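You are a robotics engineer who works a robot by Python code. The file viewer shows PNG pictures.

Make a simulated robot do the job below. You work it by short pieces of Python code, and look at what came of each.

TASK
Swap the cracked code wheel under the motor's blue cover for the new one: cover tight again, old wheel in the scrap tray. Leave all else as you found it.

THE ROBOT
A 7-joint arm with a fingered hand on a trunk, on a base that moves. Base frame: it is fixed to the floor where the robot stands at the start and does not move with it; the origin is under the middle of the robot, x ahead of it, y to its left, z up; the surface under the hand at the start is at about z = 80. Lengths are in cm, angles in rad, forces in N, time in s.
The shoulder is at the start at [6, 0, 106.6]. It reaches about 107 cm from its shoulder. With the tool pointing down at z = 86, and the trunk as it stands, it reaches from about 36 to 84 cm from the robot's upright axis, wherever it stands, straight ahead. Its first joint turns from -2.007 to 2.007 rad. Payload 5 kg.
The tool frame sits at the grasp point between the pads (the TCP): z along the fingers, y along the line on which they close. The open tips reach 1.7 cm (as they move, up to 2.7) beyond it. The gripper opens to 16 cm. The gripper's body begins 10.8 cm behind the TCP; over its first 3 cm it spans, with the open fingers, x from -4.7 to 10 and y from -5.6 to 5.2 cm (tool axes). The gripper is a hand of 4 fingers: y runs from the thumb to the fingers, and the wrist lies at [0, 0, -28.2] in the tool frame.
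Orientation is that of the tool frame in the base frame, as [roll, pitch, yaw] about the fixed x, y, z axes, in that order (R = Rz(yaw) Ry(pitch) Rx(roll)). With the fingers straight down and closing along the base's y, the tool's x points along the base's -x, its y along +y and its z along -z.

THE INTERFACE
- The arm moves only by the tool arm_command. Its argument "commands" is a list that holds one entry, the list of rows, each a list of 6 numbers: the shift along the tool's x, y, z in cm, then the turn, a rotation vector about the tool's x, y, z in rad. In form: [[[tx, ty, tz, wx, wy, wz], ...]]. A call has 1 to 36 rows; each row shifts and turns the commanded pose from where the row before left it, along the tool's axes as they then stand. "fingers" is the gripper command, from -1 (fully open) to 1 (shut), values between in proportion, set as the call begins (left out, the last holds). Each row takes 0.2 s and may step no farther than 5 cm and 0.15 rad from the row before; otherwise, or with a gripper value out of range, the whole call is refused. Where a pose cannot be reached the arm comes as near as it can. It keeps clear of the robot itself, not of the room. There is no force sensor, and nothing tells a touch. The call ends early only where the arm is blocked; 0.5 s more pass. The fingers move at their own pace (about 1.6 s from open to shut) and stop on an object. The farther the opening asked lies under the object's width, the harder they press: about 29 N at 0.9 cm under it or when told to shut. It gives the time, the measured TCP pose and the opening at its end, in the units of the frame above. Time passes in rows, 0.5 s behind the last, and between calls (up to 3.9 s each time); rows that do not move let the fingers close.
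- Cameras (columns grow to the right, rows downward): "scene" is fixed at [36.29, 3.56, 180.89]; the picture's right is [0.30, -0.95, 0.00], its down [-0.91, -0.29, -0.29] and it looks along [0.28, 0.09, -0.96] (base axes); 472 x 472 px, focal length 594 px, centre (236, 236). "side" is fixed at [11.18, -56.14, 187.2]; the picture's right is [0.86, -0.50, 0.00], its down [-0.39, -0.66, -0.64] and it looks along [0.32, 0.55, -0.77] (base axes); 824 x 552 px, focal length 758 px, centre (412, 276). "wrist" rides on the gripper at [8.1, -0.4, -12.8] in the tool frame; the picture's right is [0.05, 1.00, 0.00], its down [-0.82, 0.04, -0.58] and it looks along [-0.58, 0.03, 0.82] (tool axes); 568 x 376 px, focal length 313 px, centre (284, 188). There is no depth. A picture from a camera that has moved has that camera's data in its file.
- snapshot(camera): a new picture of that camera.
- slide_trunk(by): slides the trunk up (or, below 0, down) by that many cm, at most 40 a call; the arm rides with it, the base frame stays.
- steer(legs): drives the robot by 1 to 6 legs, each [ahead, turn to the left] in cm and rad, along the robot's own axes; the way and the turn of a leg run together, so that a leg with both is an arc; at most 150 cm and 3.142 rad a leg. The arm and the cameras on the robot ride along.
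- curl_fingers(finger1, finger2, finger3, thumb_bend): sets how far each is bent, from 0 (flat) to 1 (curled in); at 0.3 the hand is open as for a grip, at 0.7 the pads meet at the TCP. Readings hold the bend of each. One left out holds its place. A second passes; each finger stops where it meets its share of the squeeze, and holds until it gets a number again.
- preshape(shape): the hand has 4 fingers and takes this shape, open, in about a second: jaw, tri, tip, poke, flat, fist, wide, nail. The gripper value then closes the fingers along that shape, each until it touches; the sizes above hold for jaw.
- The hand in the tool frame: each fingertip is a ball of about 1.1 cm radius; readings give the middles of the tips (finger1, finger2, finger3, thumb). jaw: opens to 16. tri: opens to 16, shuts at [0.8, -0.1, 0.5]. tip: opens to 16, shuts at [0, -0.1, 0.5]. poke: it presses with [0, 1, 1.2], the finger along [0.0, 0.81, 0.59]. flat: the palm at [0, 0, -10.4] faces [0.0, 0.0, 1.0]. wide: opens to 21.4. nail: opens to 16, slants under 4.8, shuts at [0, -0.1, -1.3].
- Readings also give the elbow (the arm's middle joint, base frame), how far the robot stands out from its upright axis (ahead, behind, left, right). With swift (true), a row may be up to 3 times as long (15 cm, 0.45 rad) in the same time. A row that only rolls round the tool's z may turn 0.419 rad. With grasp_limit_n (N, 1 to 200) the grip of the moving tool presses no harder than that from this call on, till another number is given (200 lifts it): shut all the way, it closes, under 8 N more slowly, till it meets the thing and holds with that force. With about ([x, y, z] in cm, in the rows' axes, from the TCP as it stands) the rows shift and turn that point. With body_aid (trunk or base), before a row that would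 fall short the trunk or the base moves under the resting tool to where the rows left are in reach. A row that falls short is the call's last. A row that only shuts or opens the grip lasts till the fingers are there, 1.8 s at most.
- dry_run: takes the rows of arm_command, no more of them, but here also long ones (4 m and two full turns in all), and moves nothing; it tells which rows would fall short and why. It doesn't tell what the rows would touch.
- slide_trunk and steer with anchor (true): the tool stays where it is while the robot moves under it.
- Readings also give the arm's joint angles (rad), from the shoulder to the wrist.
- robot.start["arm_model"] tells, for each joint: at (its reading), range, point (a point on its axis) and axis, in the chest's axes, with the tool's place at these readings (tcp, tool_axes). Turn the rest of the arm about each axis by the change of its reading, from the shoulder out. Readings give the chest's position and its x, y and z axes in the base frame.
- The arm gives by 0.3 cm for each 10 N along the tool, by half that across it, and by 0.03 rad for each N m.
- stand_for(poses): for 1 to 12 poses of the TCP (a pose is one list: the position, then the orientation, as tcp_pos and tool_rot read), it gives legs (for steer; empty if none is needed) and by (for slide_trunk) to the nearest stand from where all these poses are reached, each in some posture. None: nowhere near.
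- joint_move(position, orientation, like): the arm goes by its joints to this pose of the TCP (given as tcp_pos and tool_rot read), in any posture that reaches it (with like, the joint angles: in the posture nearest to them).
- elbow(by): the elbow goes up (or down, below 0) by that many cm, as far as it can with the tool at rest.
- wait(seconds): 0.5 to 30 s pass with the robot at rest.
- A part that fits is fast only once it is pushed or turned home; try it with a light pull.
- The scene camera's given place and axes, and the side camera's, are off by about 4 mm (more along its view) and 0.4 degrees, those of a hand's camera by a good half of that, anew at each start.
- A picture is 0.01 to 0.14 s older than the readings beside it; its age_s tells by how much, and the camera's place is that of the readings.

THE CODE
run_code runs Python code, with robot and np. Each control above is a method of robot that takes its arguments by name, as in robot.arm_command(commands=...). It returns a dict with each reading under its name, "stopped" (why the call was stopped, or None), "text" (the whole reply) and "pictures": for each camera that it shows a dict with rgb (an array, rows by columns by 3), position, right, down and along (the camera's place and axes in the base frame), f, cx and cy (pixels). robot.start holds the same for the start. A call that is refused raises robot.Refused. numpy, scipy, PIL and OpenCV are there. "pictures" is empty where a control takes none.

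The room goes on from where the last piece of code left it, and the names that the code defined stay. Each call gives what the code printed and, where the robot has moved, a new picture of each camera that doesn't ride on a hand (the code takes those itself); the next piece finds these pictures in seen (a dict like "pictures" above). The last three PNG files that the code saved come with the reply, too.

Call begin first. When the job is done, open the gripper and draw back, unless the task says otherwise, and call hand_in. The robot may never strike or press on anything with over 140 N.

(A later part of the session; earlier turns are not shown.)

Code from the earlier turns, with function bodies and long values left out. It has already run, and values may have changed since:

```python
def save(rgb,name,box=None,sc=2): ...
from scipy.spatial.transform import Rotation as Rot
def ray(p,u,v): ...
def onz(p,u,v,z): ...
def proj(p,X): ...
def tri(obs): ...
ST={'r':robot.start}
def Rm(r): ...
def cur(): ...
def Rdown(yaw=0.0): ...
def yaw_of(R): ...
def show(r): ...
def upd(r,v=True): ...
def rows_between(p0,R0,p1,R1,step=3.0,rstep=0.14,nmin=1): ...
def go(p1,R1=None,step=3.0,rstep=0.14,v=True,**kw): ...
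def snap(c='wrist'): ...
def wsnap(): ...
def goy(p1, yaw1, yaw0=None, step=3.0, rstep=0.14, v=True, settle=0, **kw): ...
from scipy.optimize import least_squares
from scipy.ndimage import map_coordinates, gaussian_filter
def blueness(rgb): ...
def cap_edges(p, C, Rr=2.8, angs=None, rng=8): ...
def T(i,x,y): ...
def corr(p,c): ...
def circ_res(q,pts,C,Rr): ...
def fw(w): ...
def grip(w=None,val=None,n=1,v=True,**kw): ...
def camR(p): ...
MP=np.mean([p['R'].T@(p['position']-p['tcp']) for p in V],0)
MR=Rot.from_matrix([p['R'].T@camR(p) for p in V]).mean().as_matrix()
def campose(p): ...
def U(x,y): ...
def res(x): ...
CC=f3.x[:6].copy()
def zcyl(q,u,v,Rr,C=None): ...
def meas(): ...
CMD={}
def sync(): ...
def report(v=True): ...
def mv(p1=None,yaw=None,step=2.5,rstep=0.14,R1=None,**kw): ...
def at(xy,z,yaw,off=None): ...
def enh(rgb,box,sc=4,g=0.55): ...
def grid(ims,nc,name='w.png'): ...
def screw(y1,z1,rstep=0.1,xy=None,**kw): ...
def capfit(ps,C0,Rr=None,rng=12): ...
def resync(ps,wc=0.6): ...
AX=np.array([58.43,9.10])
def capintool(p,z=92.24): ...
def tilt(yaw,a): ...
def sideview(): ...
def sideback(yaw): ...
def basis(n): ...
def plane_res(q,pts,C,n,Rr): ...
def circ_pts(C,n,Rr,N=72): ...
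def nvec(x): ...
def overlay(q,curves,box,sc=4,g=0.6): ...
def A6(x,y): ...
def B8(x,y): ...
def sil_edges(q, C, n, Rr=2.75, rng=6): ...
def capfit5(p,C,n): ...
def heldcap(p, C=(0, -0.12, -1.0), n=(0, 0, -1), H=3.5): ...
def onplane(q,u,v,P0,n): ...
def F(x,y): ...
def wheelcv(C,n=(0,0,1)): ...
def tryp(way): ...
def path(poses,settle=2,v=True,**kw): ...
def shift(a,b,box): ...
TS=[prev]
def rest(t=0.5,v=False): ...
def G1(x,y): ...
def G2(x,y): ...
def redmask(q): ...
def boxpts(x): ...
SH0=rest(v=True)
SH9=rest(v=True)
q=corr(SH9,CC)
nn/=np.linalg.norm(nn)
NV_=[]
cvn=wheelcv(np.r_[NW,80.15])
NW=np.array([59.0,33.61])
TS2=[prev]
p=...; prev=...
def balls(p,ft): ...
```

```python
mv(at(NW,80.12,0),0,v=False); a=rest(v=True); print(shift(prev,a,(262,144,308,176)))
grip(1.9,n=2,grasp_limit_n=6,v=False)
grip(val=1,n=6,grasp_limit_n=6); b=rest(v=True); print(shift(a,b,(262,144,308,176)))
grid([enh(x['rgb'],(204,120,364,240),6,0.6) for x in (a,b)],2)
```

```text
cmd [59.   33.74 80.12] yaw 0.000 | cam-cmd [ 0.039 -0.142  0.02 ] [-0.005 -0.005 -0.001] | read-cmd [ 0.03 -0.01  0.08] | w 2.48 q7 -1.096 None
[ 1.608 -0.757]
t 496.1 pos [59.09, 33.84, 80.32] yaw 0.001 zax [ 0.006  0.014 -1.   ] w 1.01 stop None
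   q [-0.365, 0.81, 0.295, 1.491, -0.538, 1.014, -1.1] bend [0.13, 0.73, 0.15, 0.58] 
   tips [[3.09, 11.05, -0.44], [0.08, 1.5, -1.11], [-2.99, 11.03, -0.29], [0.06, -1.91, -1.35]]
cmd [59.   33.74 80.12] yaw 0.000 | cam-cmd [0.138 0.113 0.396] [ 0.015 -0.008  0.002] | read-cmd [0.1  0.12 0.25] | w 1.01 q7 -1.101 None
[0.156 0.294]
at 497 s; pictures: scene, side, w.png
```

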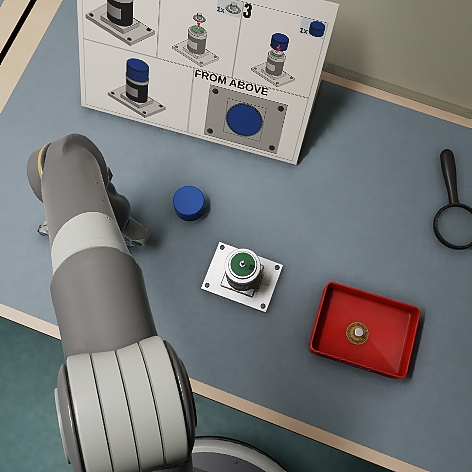

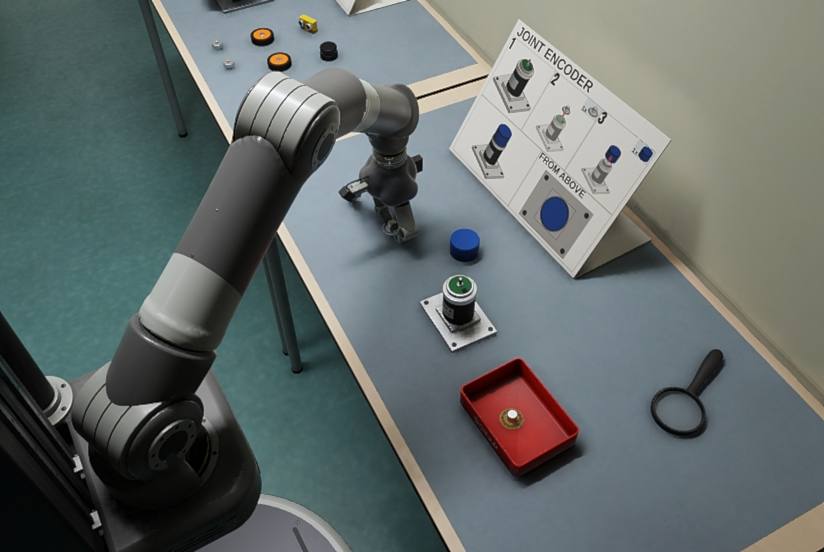

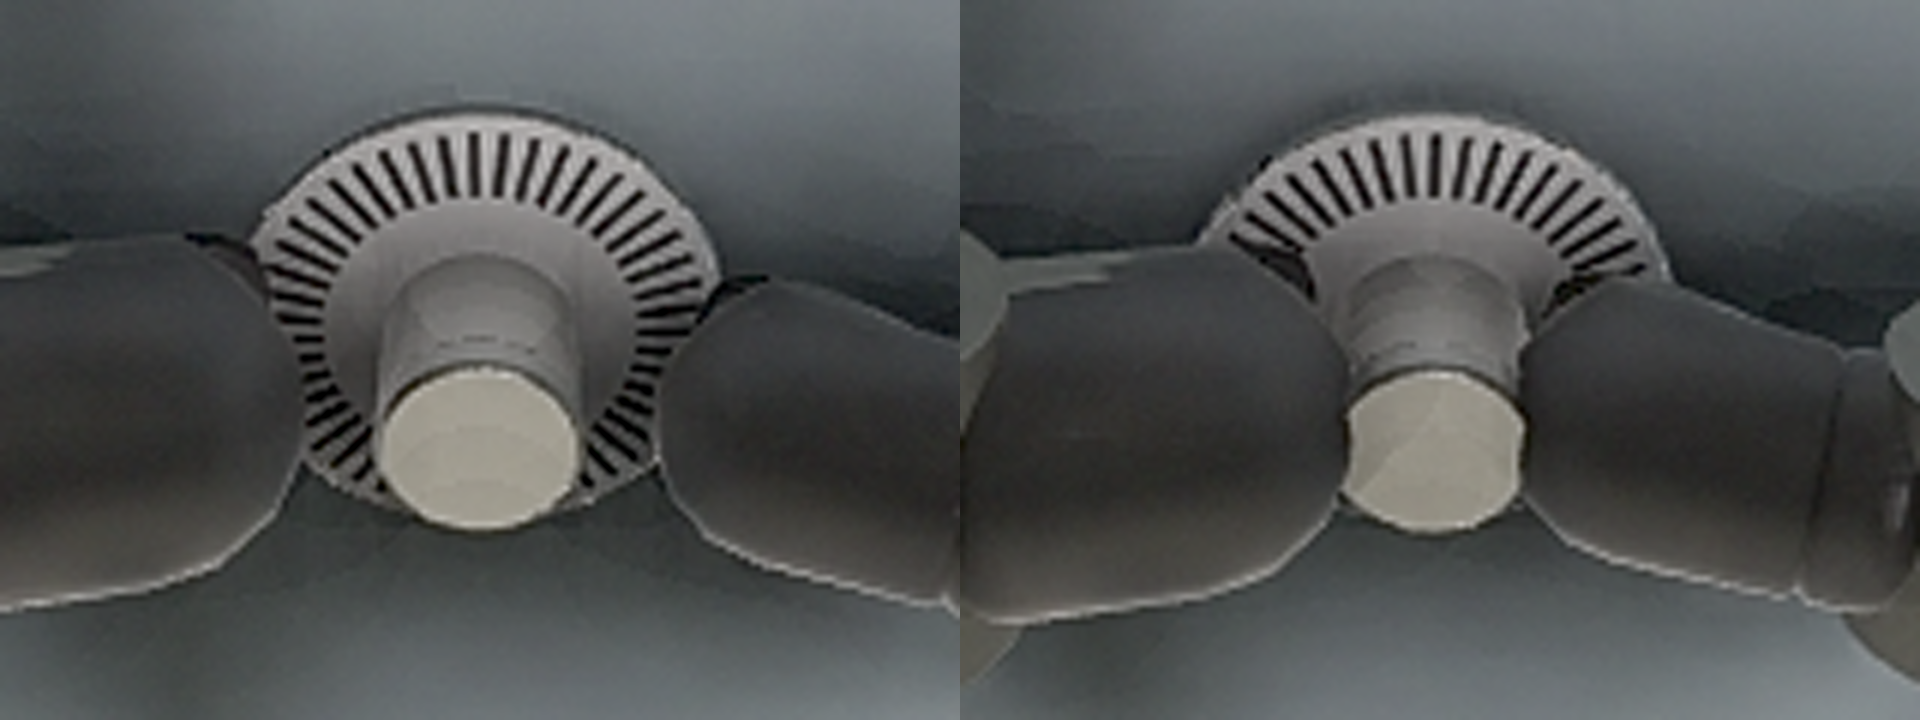

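```python
mv(at(NW,82,0),0,step=0.6,v=False); c=rest(v=True); print(shift(b,c,(262,144,308,176)),ST['r']['fingertips'])
mv(at(NW,98,0),0,step=1.5,v=False); d_=rest(v=True); print(shift(c,d_,(262,144,308,176)),ST['r']['fingertips'])
grid([enh(x['rgb'],(224,120,344,240),8,0.6) for x in (c,d_)],2)
```

```text
cmd [59.   33.74 82.  ] yaw 0.000 | cam-cmd [ 0.066 -0.084 -0.029] [-0.006 -0.004 -0.001] | read-cmd [ 0.11 -0.13 -0.14] | w 1.01 q7 -1.114 None
[-0.024 -0.011] [[3.02, 10.05, 0.32], [0.08, 1.5, -1.11], [-2.98, 9.44, 0.37], [-0.02, -1.85, -1.33]]
cmd [59.   33.74 98.  ] yaw 0.000 | cam-cmd [ 0.079 -0.096 -0.077] [-0.006 -0.004 -0.001] | read-cmd [ 0.1   0.   -0.08] | w 1.01 q7 -1.29 None
[-0.057  0.012] [[3.03, 9.89, 0.23], [0.08, 1.5, -1.11], [-2.98, 9.44, 0.37], [-0.02, -1.85, -1.33]]
at 502 s; pictures: scene, side, w.png
```

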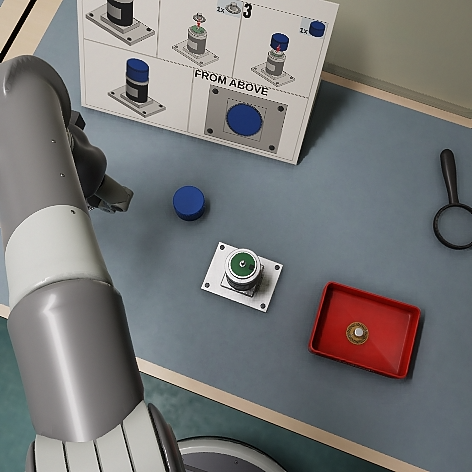

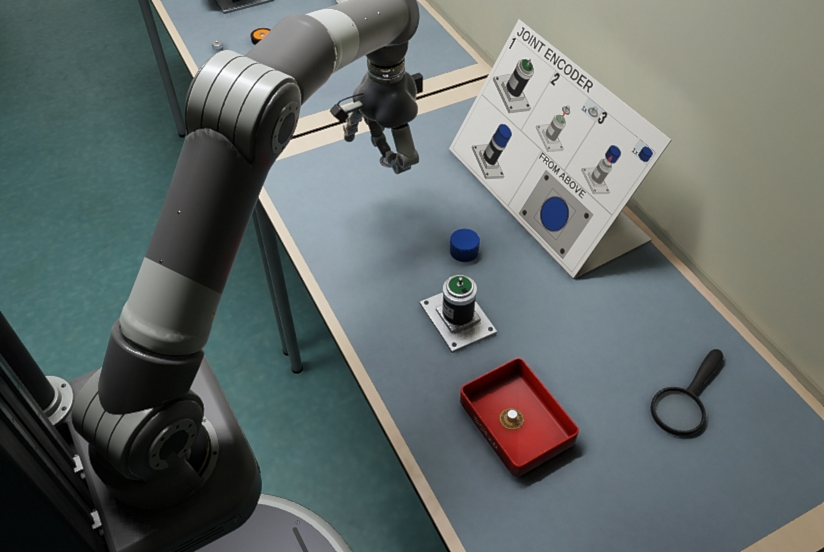

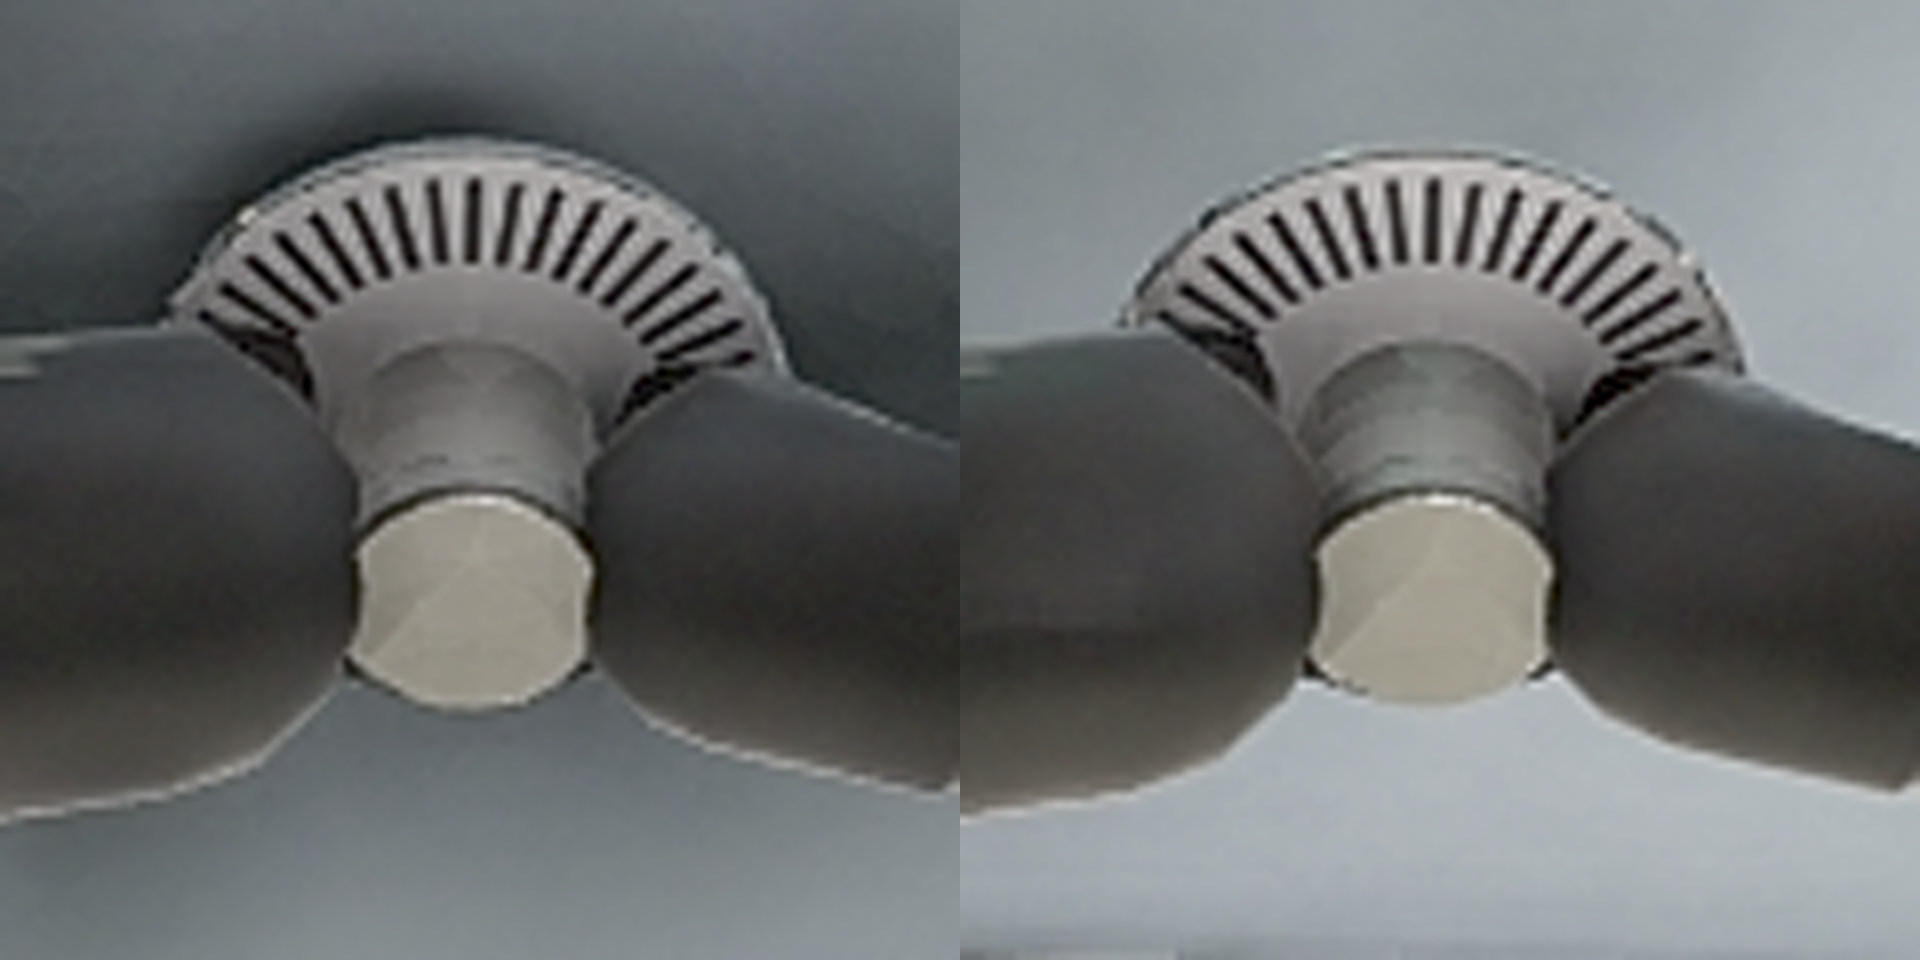

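```python
mv(at(AX,98,0),0,step=1.5,v=False); ps=[rest(v=True)]
for z in (95,93,92):
    mv(at(AX,z,0),0,step=1,v=False); ps.append(rest(v=True))
def toolcam(p):
    q=dict(rgb=p['rgb'],position=MP.copy(),right=MR[:,0],down=MR[:,1],along=MR[:,2],f=p['f'],cx=p['cx'],cy=p['cy'])
    return corr(q,CC)
def arcfit(p,C,Rr,feat,sign,angs,rng=5):
    q=toolcam(p); b=gaussian_filter(feat(p['rgb'].astype(float)),0.5); C=np.array(C,float)
    for it in range(2):
        c=proj(q,C); pts=[]
        for a in angs:
            e=proj(q,C+Rr*np.array([np.cos(a),np.sin(a),0])); n=(e-c)/np.linalg.norm(e-c)
            t=np.arange(-rng,rng,0.1); P=e+t[:,None]*n
            g=gaussian_filter(np.gradient(map_coordinates(b,[P[:,1]-0.5,P[:,0]-0.5],order=1)),4)*sign
            pts.append(P[np.argmax(g)])
        f=least_squares(lambda x:circ_res(q,pts,np.r_[x,C[2]],Rr),C[:2],loss='soft_l1',f_scale=0.3); C[:2]=f.x; rng=3
    return C,np.median(np.abs(f.fun))
green=lambda f:(f[...,1]-f[...,0])/(f.sum(-1)+30)
lum=lambda f:np.log(f.sum(-1)+30)
def pcb(p,ztcp): return arcfit(p,[0,-0.15,ztcp-89.48],2.0,lum,+1,np.linspace(-0.85,0.85,21))
print('ref seated',pcb(TS[-1],89.86))
for p,z in zip(ps,(98,95,93,92)): print(z,pcb(p,z))
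print('wheel old vs new (hub top)',shift(TS[-1],ps[-1],(272,178,296,212)),' hub base',shift(TS[-1],ps[-1],(270,156,298,172)))
grid([enh(x['rgb'],(224,100,344,220),8,0.6) for x in (TS[-1],ps[-1])],2)
```

```text
cmd [58.43  9.23 98.  ] yaw 0.000 | cam-cmd [0.087 0.035 0.059] [-0.005 -0.005 -0.001] | read-cmd [-0.02  0.05 -0.03] | w 1.01 q7 -1.658 None
cmd [58.43  9.23 95.  ] yaw 0.000 | cam-cmd [ 0.03  -0.023  0.115] [-0.005 -0.004  0.001] | read-cmd [ 0.15  0.   -0.1 ] | w 1.01 q7 -1.62 None
cmd [58.43  9.23 93.  ] yaw 0.000 | cam-cmd [-0.004  0.123 -0.006] [-0.004 -0.002  0.   ] | read-cmd [ 0.03  0.12 -0.02] | w 1.01 q7 -1.595 None
cmd [58.43  9.23 92.  ] yaw 0.000 | cam-cmd [ 0.041 -0.005  0.079] [-0.004 -0.003  0.   ] | read-cmd [0.19 0.1  0.02] | w 1.01 q7 -1.583 None
ref seated (array([-0.044, -0.033,  0.38 ]), np.float64(0.07598915953998771))
98 (array([ 0.094, -0.056,  8.52 ]), np.float64(0.06873491867237651))
95 (array([ 0.072, -0.097,  5.52 ]), np.float64(0.07711140164065941))
93 (array([ 0.096, -0.121,  3.52 ]), np.float64(0.07076406944372662))
92 (array([ 0.033, -0.124,  2.52 ]), np.float64(0.11347915950622654))
wheel old vs new (hub top) [ 0.195 -1.419]  hub base [-0.242 -1.071]
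at 511 s; pictures: scene, side, w.png
```

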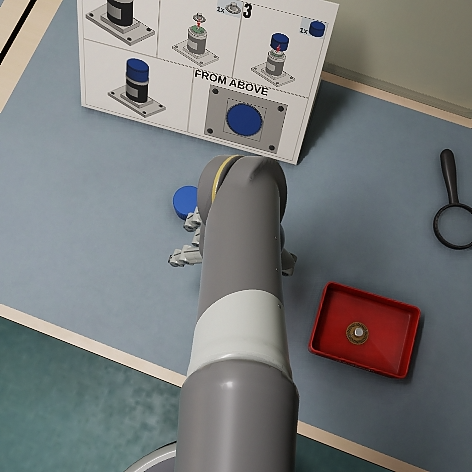

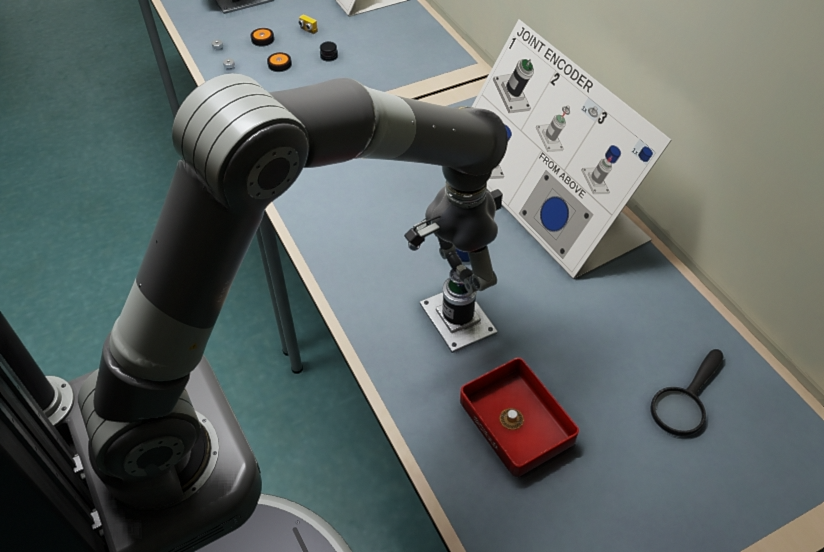

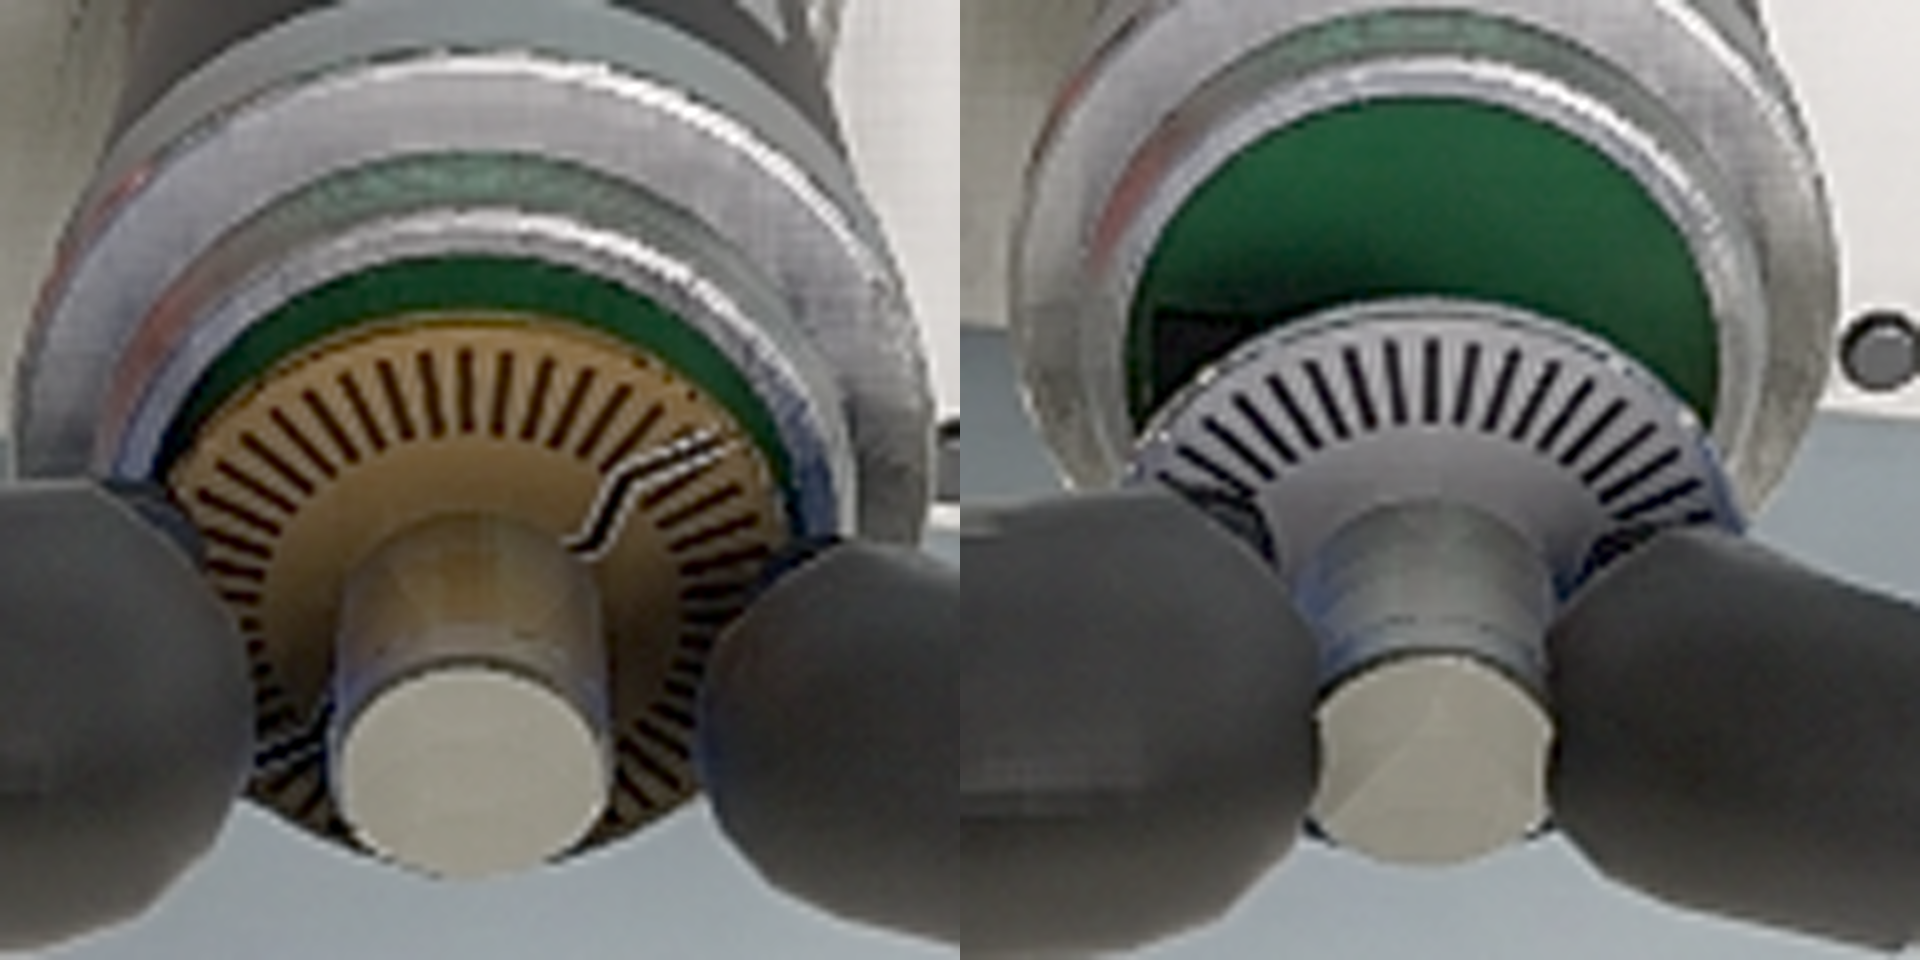

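```python
dR=Rot.from_matrix([p['cmd'][1].T@campose(p)[1] for p in ps]).mean(); print(dR.as_rotvec())
CMD['R']=CMD['R']@dR.as_matrix()
XY=CMD['p'][:2]+np.array([-0.04,-0.09])
HELD=ps[-1]
for it in range(3):
    mv([*XY,91.6],0,step=0.4,v=False); p=rest(v=True)
    e,_=pcb(p,91.6); e2,_=arcfit(p,[0,-0.1,91.6-89.48],2.0,lum,+1,np.linspace(-1.25,1.25,25)); print('   pcb',e,e2,'wheel',shift(HELD,p,(262,144,308,176)))
    err=np.array([e[0]-0.0,(e[1]+e2[1])/2+0.04])
    if np.abs(err).max()<0.03: break
    XY=XY+np.array([-err[0],err[1]])*0.8
grid([enh(p['rgb'],(204,90,364,220),8,0.6)],1)
```

```text
[ 0.004 -0.003 -0.   ]
cmd [58.39  9.14 91.6 ] yaw 0.000 | cam-cmd [ 0.025 -0.088  0.022] [ 0.003  0.    -0.001] | read-cmd [ 0.18  0.17 -0.09] | w 1.01 q7 -1.59 None
   pcb [ 0.076 -0.063  2.12 ] [ 0.072 -0.064  2.12 ] wheel [-0.102 -0.096]
cmd [58.329  9.121 91.6  ] yaw 0.000 | cam-cmd [-0.037  0.026 -0.032] [ 0.003 -0.    -0.001] | read-cmd [ 0.181  0.059 -0.05 ] | w 1.01 q7 -1.588 None
   pcb [-0.019 -0.042  2.12 ] [-0.018 -0.044  2.12 ] wheel [-0.104 -0.098]
at 514 s; pictures: scene, side, w.png
```

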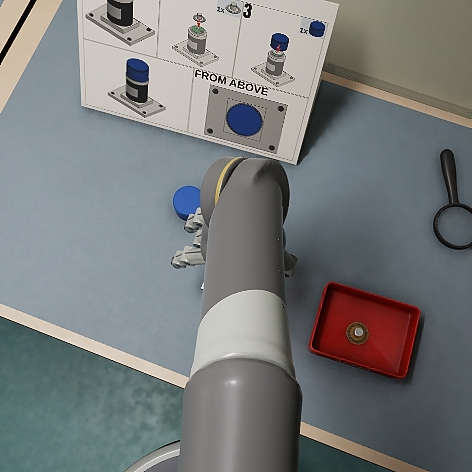

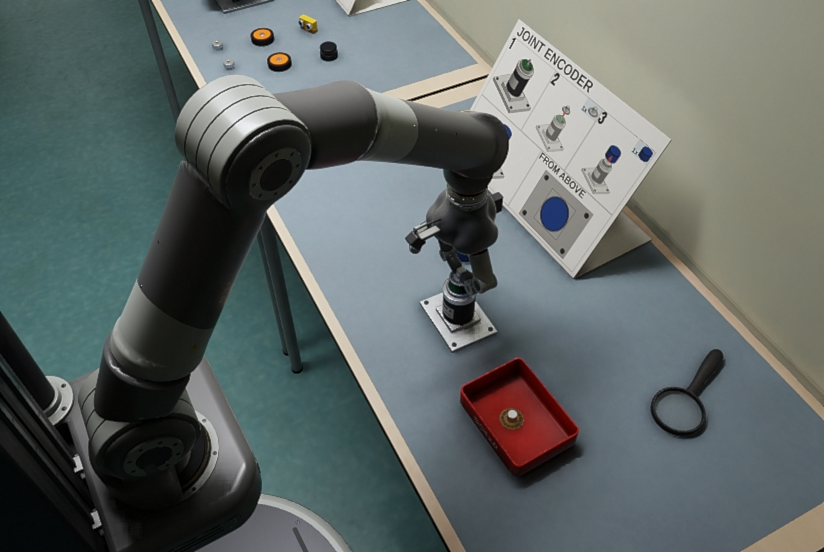

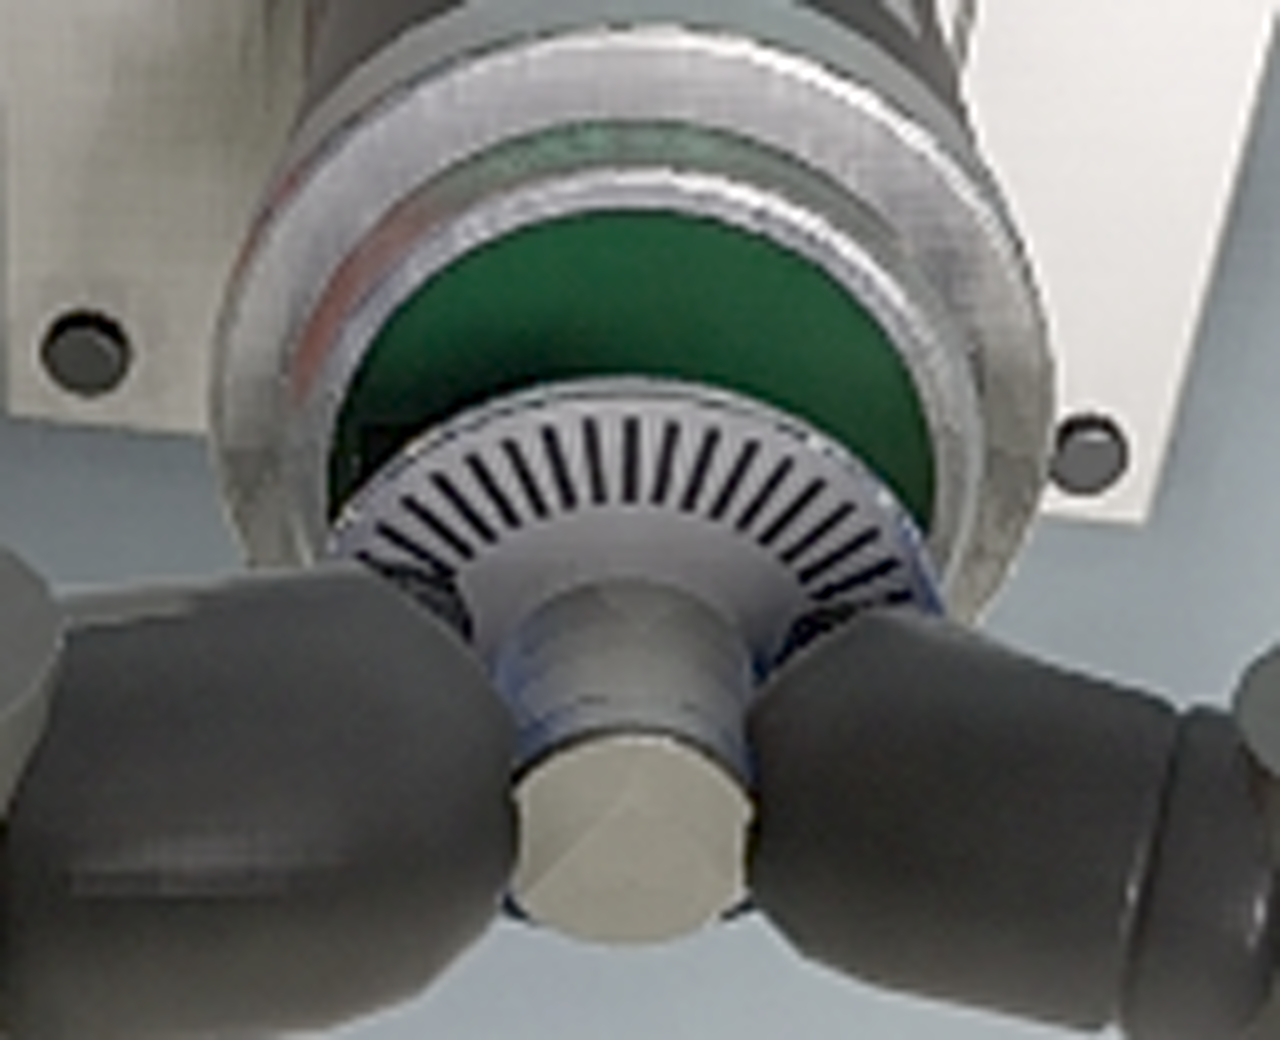

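```python
ims=[]
for z in (91.35,91.2,91.05,90.9,90.75,90.6):
    mv([*XY,z],0,step=0.4,v=False); p=rest(v=True); e,er=pcb(p,z); sw=shift(HELD,p,(262,144,308,176)); print('   pcb',e,'wheel',sw); ims.append(p)
    if e[0]>0.13 or np.abs(sw).max()>2: print('stall'); break
grid([enh(x['rgb'],(214,100,354,220),4,0.6) for x in ims],3)
```

```text
cmd [58.329  9.121 91.35 ] yaw 0.000 | cam-cmd [0.078 0.049 0.04 ] [ 0.003 -0.001 -0.001] | read-cmd [0.091 0.079 0.03 ] | w 1.01 q7 -1.587 None
   pcb [-0.018 -0.053  1.87 ] wheel [-0.105 -0.099]
cmd [58.329  9.121 91.2  ] yaw 0.000 | cam-cmd [0.127 0.035 0.047] [ 0.003 -0.002  0.001] | read-cmd [0.171 0.179 0.05 ] | w 1.01 q7 -1.585 None
   pcb [ 0.004 -0.064  1.72 ] wheel [-0.104 -0.1  ]
cmd [58.329  9.121 91.05 ] yaw 0.000 | cam-cmd [0.053 0.074 0.01 ] [ 0.005 -0.     0.002] | read-cmd [0.031 0.049 0.05 ] | w 1.01 q7 -1.583 None
   pcb [-0.063 -0.031  1.57 ] wheel [0.022 0.095]
cmd [58.329  9.121 90.9  ] yaw 0.000 | cam-cmd [ 0.012 -0.043  0.005] [ 0.004  0.001 -0.   ] | read-cmd [-0.099  0.159  0.01 ] | w 1.02 q7 -1.58 None
   pcb [-0.08  -0.044  1.42 ] wheel [-0.071  0.603]
cmd [58.329  9.121 90.75 ] yaw 0.000 | cam-cmd [ 0.094  0.029 -0.075] [ 0.003 -0.001  0.   ] | read-cmd [ 0.091  0.169 -0.17 ] | w 1.02 q7 -1.578 None
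   pcb [-0.064 -0.032  1.27 ] wheel [0.035 0.391]
cmd [58.329  9.121 90.6  ] yaw 0.000 | cam-cmd [-0.025  0.019  0.013] [0.004 0.    0.   ] | read-cmd [ 0.241  0.019 -0.05 ] | w 1.02 q7 -1.578 None
   pcb [-0.003 -0.015  1.12 ] wheel [0.276 0.242]
at 521 s; pictures: scene, side, w.png
```

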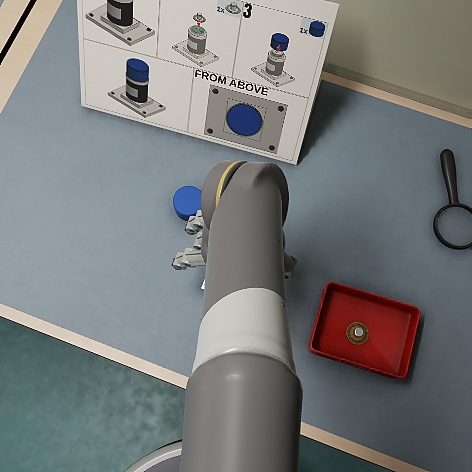

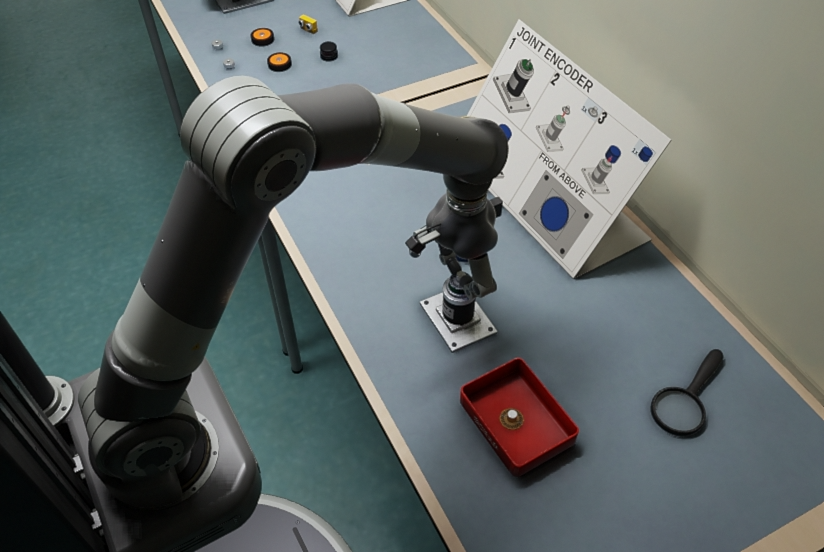

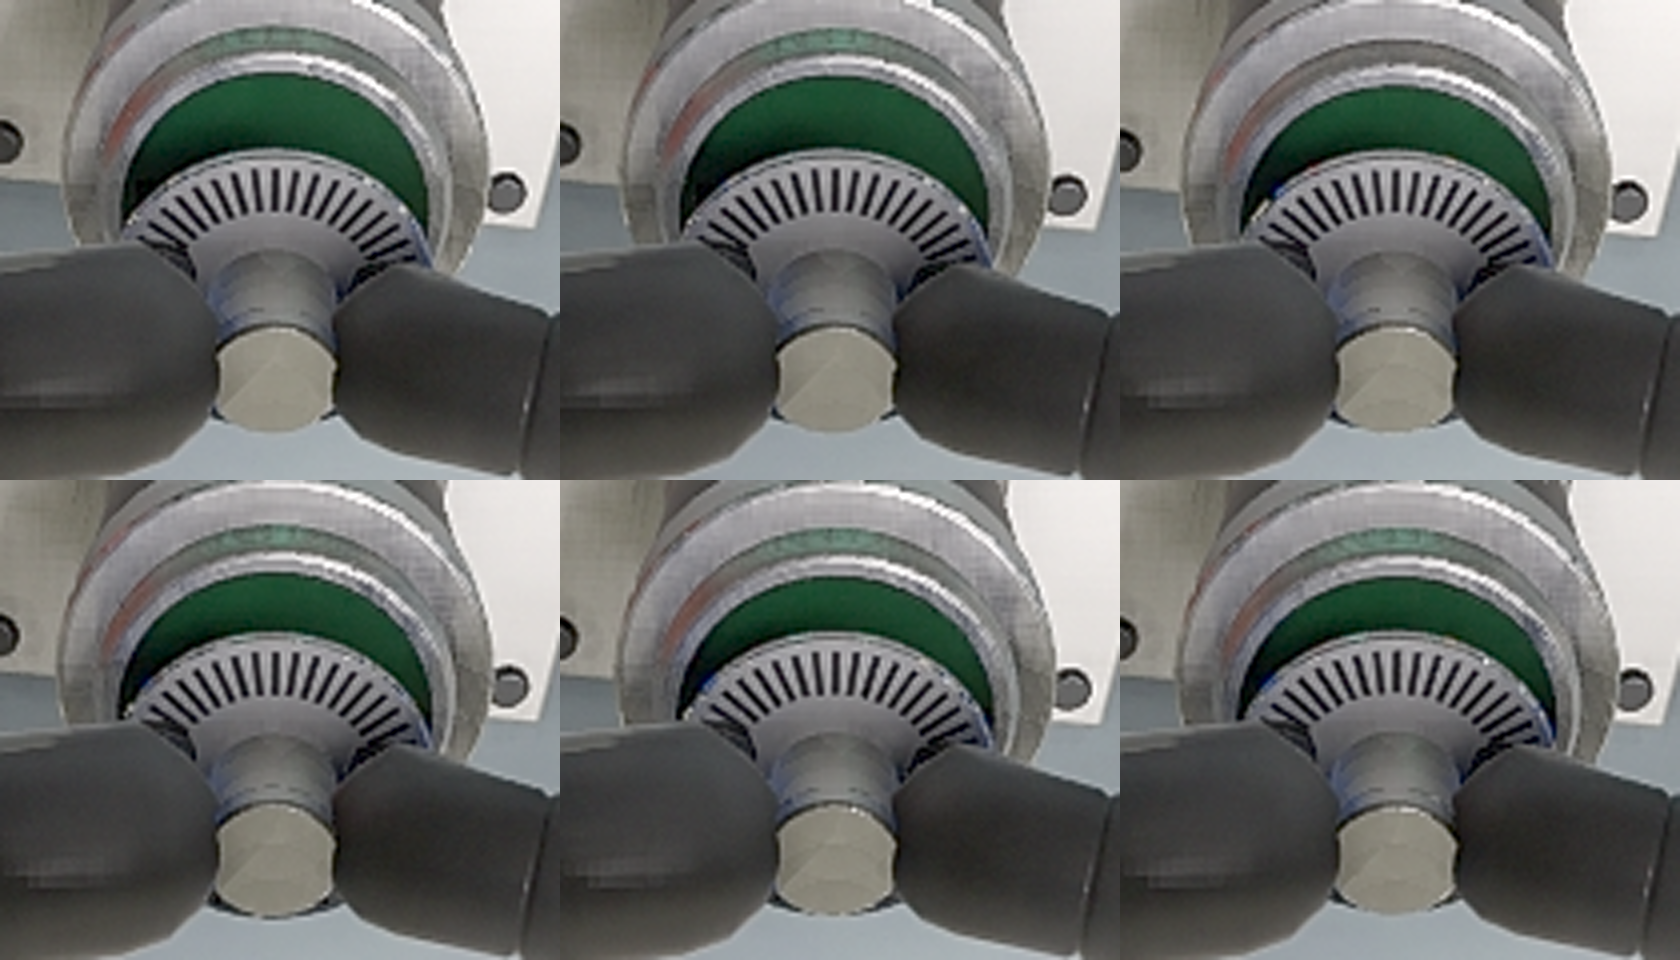

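```python
ims=[]
for z in (90.4,90.2,90.05,89.9,89.75,89.6,89.45):
    mv([*XY,z],0,step=0.4,v=False); p=rest(v=True); sm=shift(TS[-1],p,(250,105,315,132)); sw=shift(HELD,p,(262,144,308,176)); print('   motor vs seated ref',sm,'wheel',sw,ST['r']['fingertips'][1::2]); ims.append(p)
    if np.abs(sw).max()>3: print('shifted'); break
grid([enh(x['rgb'],(224,100,344,220),4,0.6) for x in ims+[TS[-1]]],4)
```

```text
cmd [58.329  9.121 90.4  ] yaw 0.000 | cam-cmd [ 0.125 -0.009  0.013] [ 0.004  0.    -0.   ] | read-cmd [0.171 0.089 0.02 ] | w 1.02 q7 -1.576 None
   motor vs seated ref [-1.085 -5.717] wheel [-0.046  0.057] [[0.08, 1.5, -1.11], [-0.02, -1.85, -1.33]]
cmd [58.329  9.121 90.2  ] yaw 0.000 | cam-cmd [0.126 0.029 0.109] [ 0.003 -0.001 -0.   ] | read-cmd [0.081 0.039 0.   ] | w 1.02 q7 -1.573 None
   motor vs seated ref [-0.285 -3.997] wheel [-0.149 -0.03 ] [[0.08, 1.5, -1.11], [-0.02, -1.85, -1.33]]
cmd [58.329  9.121 90.05 ] yaw 0.000 | cam-cmd [0.009 0.004 0.073] [ 0.005 -0.001 -0.001] | read-cmd [ 0.251  0.169 -0.04 ] | w 1.02 q7 -1.569 None
   motor vs seated ref [-1.348 -1.678] wheel [-0.295  0.253] [[0.08, 1.5, -1.11], [-0.02, -1.85, -1.33]]
cmd [58.329  9.121 89.9  ] yaw 0.000 | cam-cmd [0.009 0.014 0.146] [ 0.004 -0.     0.   ] | read-cmd [ 0.181  0.149 -0.04 ] | w 1.02 q7 -1.569 None
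   motor vs seated ref [-1.013 -0.854] wheel [-0.471  0.1  ] [[0.08, 1.5, -1.11], [-0.02, -1.85, -1.33]]
cmd [58.329  9.121 89.75 ] yaw 0.000 | cam-cmd [0.059 0.005 0.112] [ 0.004 -0.001 -0.001] | read-cmd [0.261 0.069 0.09 ] | w 1.02 q7 -1.567 None
   motor vs seated ref [-0.078 -0.188] wheel [-0.443  0.401] [[0.08, 1.5, -1.11], [-0.02, -1.85, -1.33]]
cmd [58.329  9.121 89.6  ] yaw 0.000 | cam-cmd [ 0.072 -0.005  0.23 ] [ 0.004 -0.002 -0.002] | read-cmd [0.271 0.049 0.21 ] | w 1.06 q7 -1.566 None
   motor vs seated ref [ 0.196 -0.195] wheel [-0.132  0.943] [[0.08, 1.5, -1.11], [-0.02, -1.85, -1.33]]
cmd [58.329  9.121 89.45 ] yaw 0.000 | cam-cmd [ 0.071 -0.009  0.365] [ 0.003 -0.003 -0.002] | read-cmd [0.271 0.059 0.34 ] | w 1.12 q7 -1.564 None
   motor vs seated ref [ 0.049 -0.126] wheel [-0.134  1.08 ] [[0.08, 1.5, -1.11], [-0.02, -1.85, -1.33]]
at 530 s; pictures: scene, side, w.png
```

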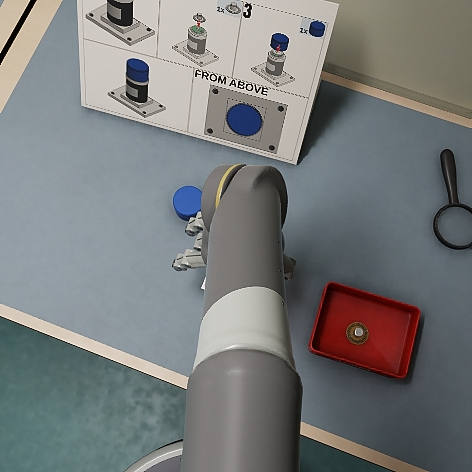

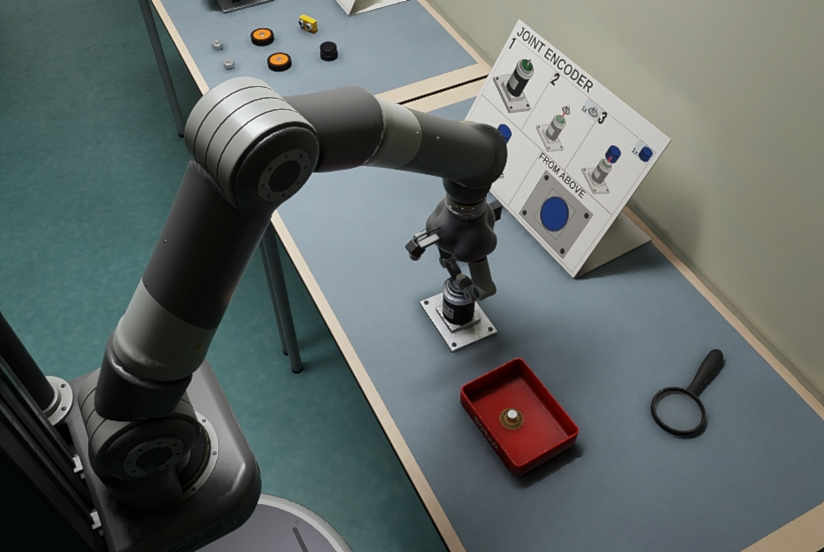

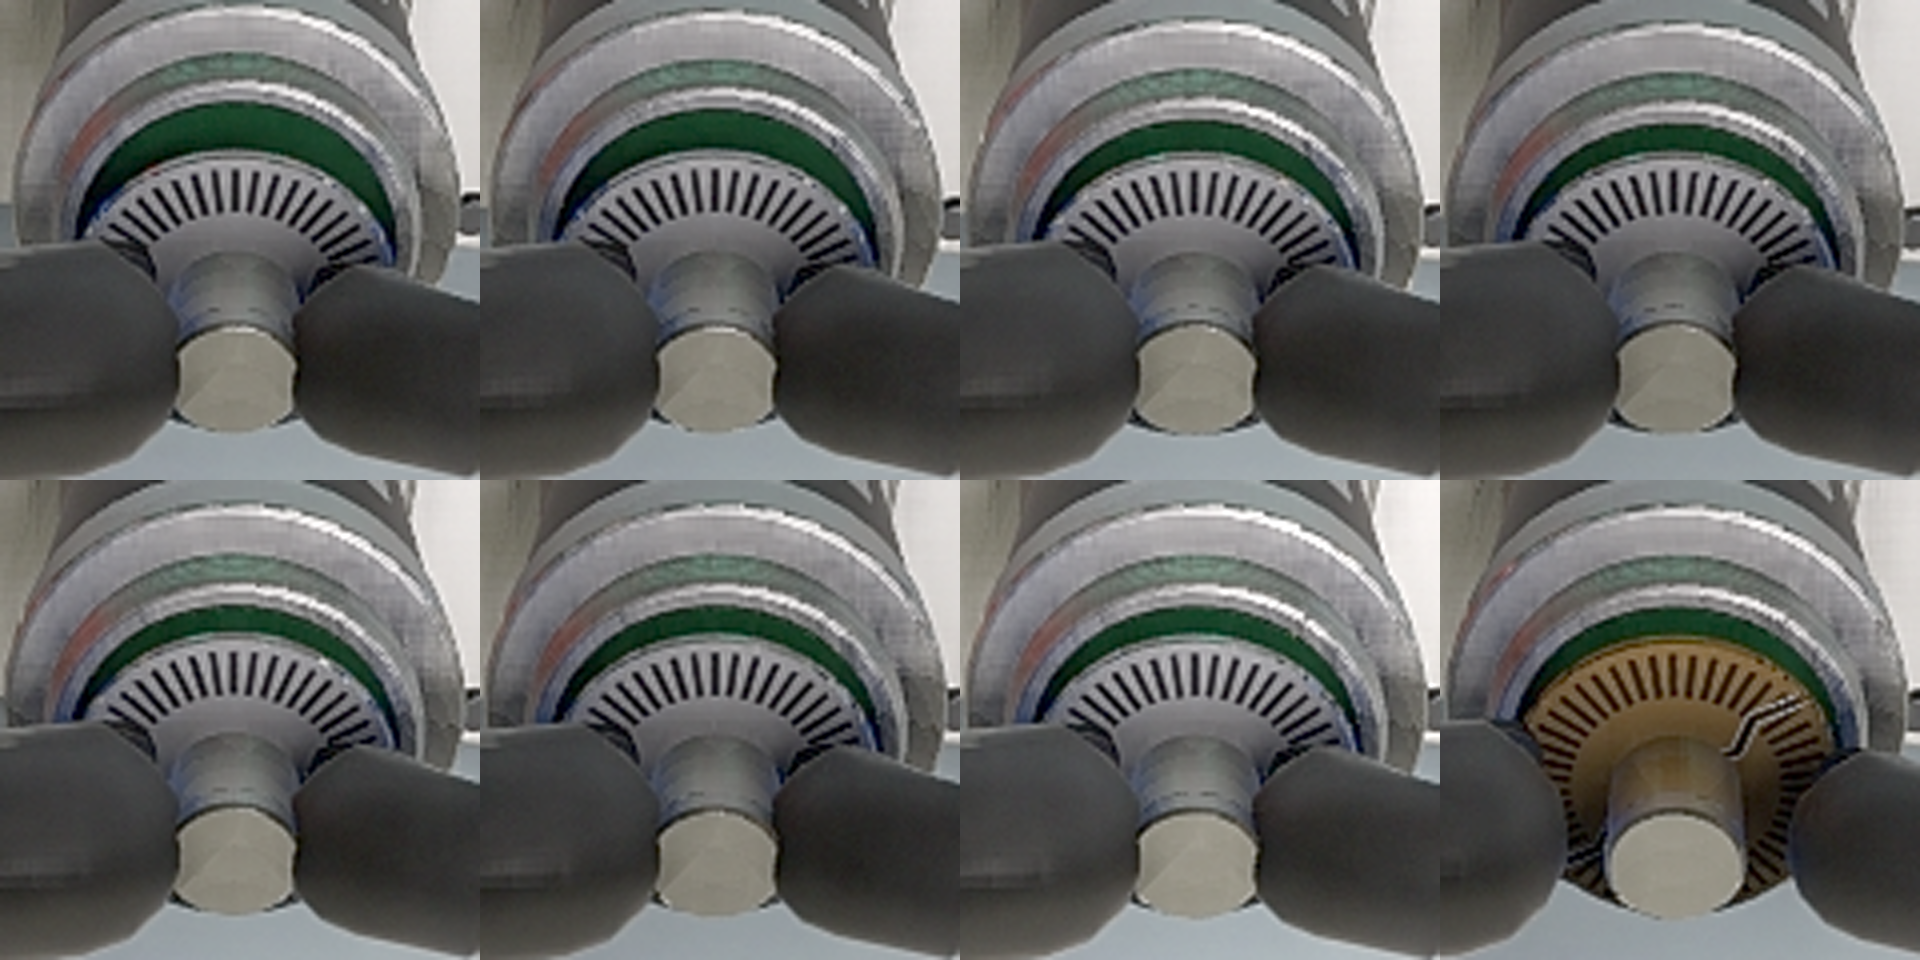

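```python
ims=[]
for z in (89.3,89.8,89.92,90.02):
    mv([*XY,z],0,step=0.25,v=False); p=rest(v=True); sm=shift(TS[-1],p,(250,105,315,132)); sw=shift(HELD,p,(262,144,308,176)); print('   motor vs seated ref',sm,'wheel',sw,'gap',sw[1]-sm[1],ST['r']['fingertips'][1::2]); ims.append(p)
grid([enh(x['rgb'],(224,100,344,220),4,0.6) for x in ims],4)
```

```text
cmd [58.329  9.121 89.3  ] yaw 0.000 | cam-cmd [0.092 0.077 0.49 ] [ 0.005 -0.004  0.   ] | read-cmd [0.151 0.149 0.42 ] | w 1.16 q7 -1.564 None
   motor vs seated ref [-0.322  0.095] wheel [-0.175  1.6  ] gap 1.5054340437054634 [[-0.07, 1.5, -1.29], [-0.05, -1.81, -1.49]]
cmd [58.329  9.121 89.8  ] yaw 0.000 | cam-cmd [0.189 0.178 0.096] [ 0.005 -0.     0.001] | read-cmd [0.051 0.109 0.02 ] | w 1.05 q7 -1.567 None
   motor vs seated ref [-1.354 -0.712] wheel [-0.562  0.698] gap 1.4097405672073364 [[0.02, 1.45, -1.28], [0.04, -1.76, -1.39]]
cmd [58.329  9.121 89.92 ] yaw 0.000 | cam-cmd [0.064 0.055 0.049] [ 0.003 -0.    -0.   ] | read-cmd [ 0.141  0.029 -0.04 ] | w 0.98 q7 -1.569 None
   motor vs seated ref [-0.184 -0.063] wheel [-0.223  0.705] gap 0.7679701596498489 [[0.02, 1.5, -1.1], [0.04, -1.76, -1.39]]
cmd [58.329  9.121 90.02 ] yaw 0.000 | cam-cmd [ 0.089  0.065 -0.008] [ 0.004 -0.001 -0.   ] | read-cmd [ 0.171  0.039 -0.11 ] | w 0.97 q7 -1.569 None
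   motor vs seated ref [-0.63  -1.046] wheel [-0.412 -0.231] gap 0.815646555274725 [[0.02, 1.5, -1.1], [-0.02, -1.86, -1.42]]
at 535 s; pictures: scene, side, w.png
```

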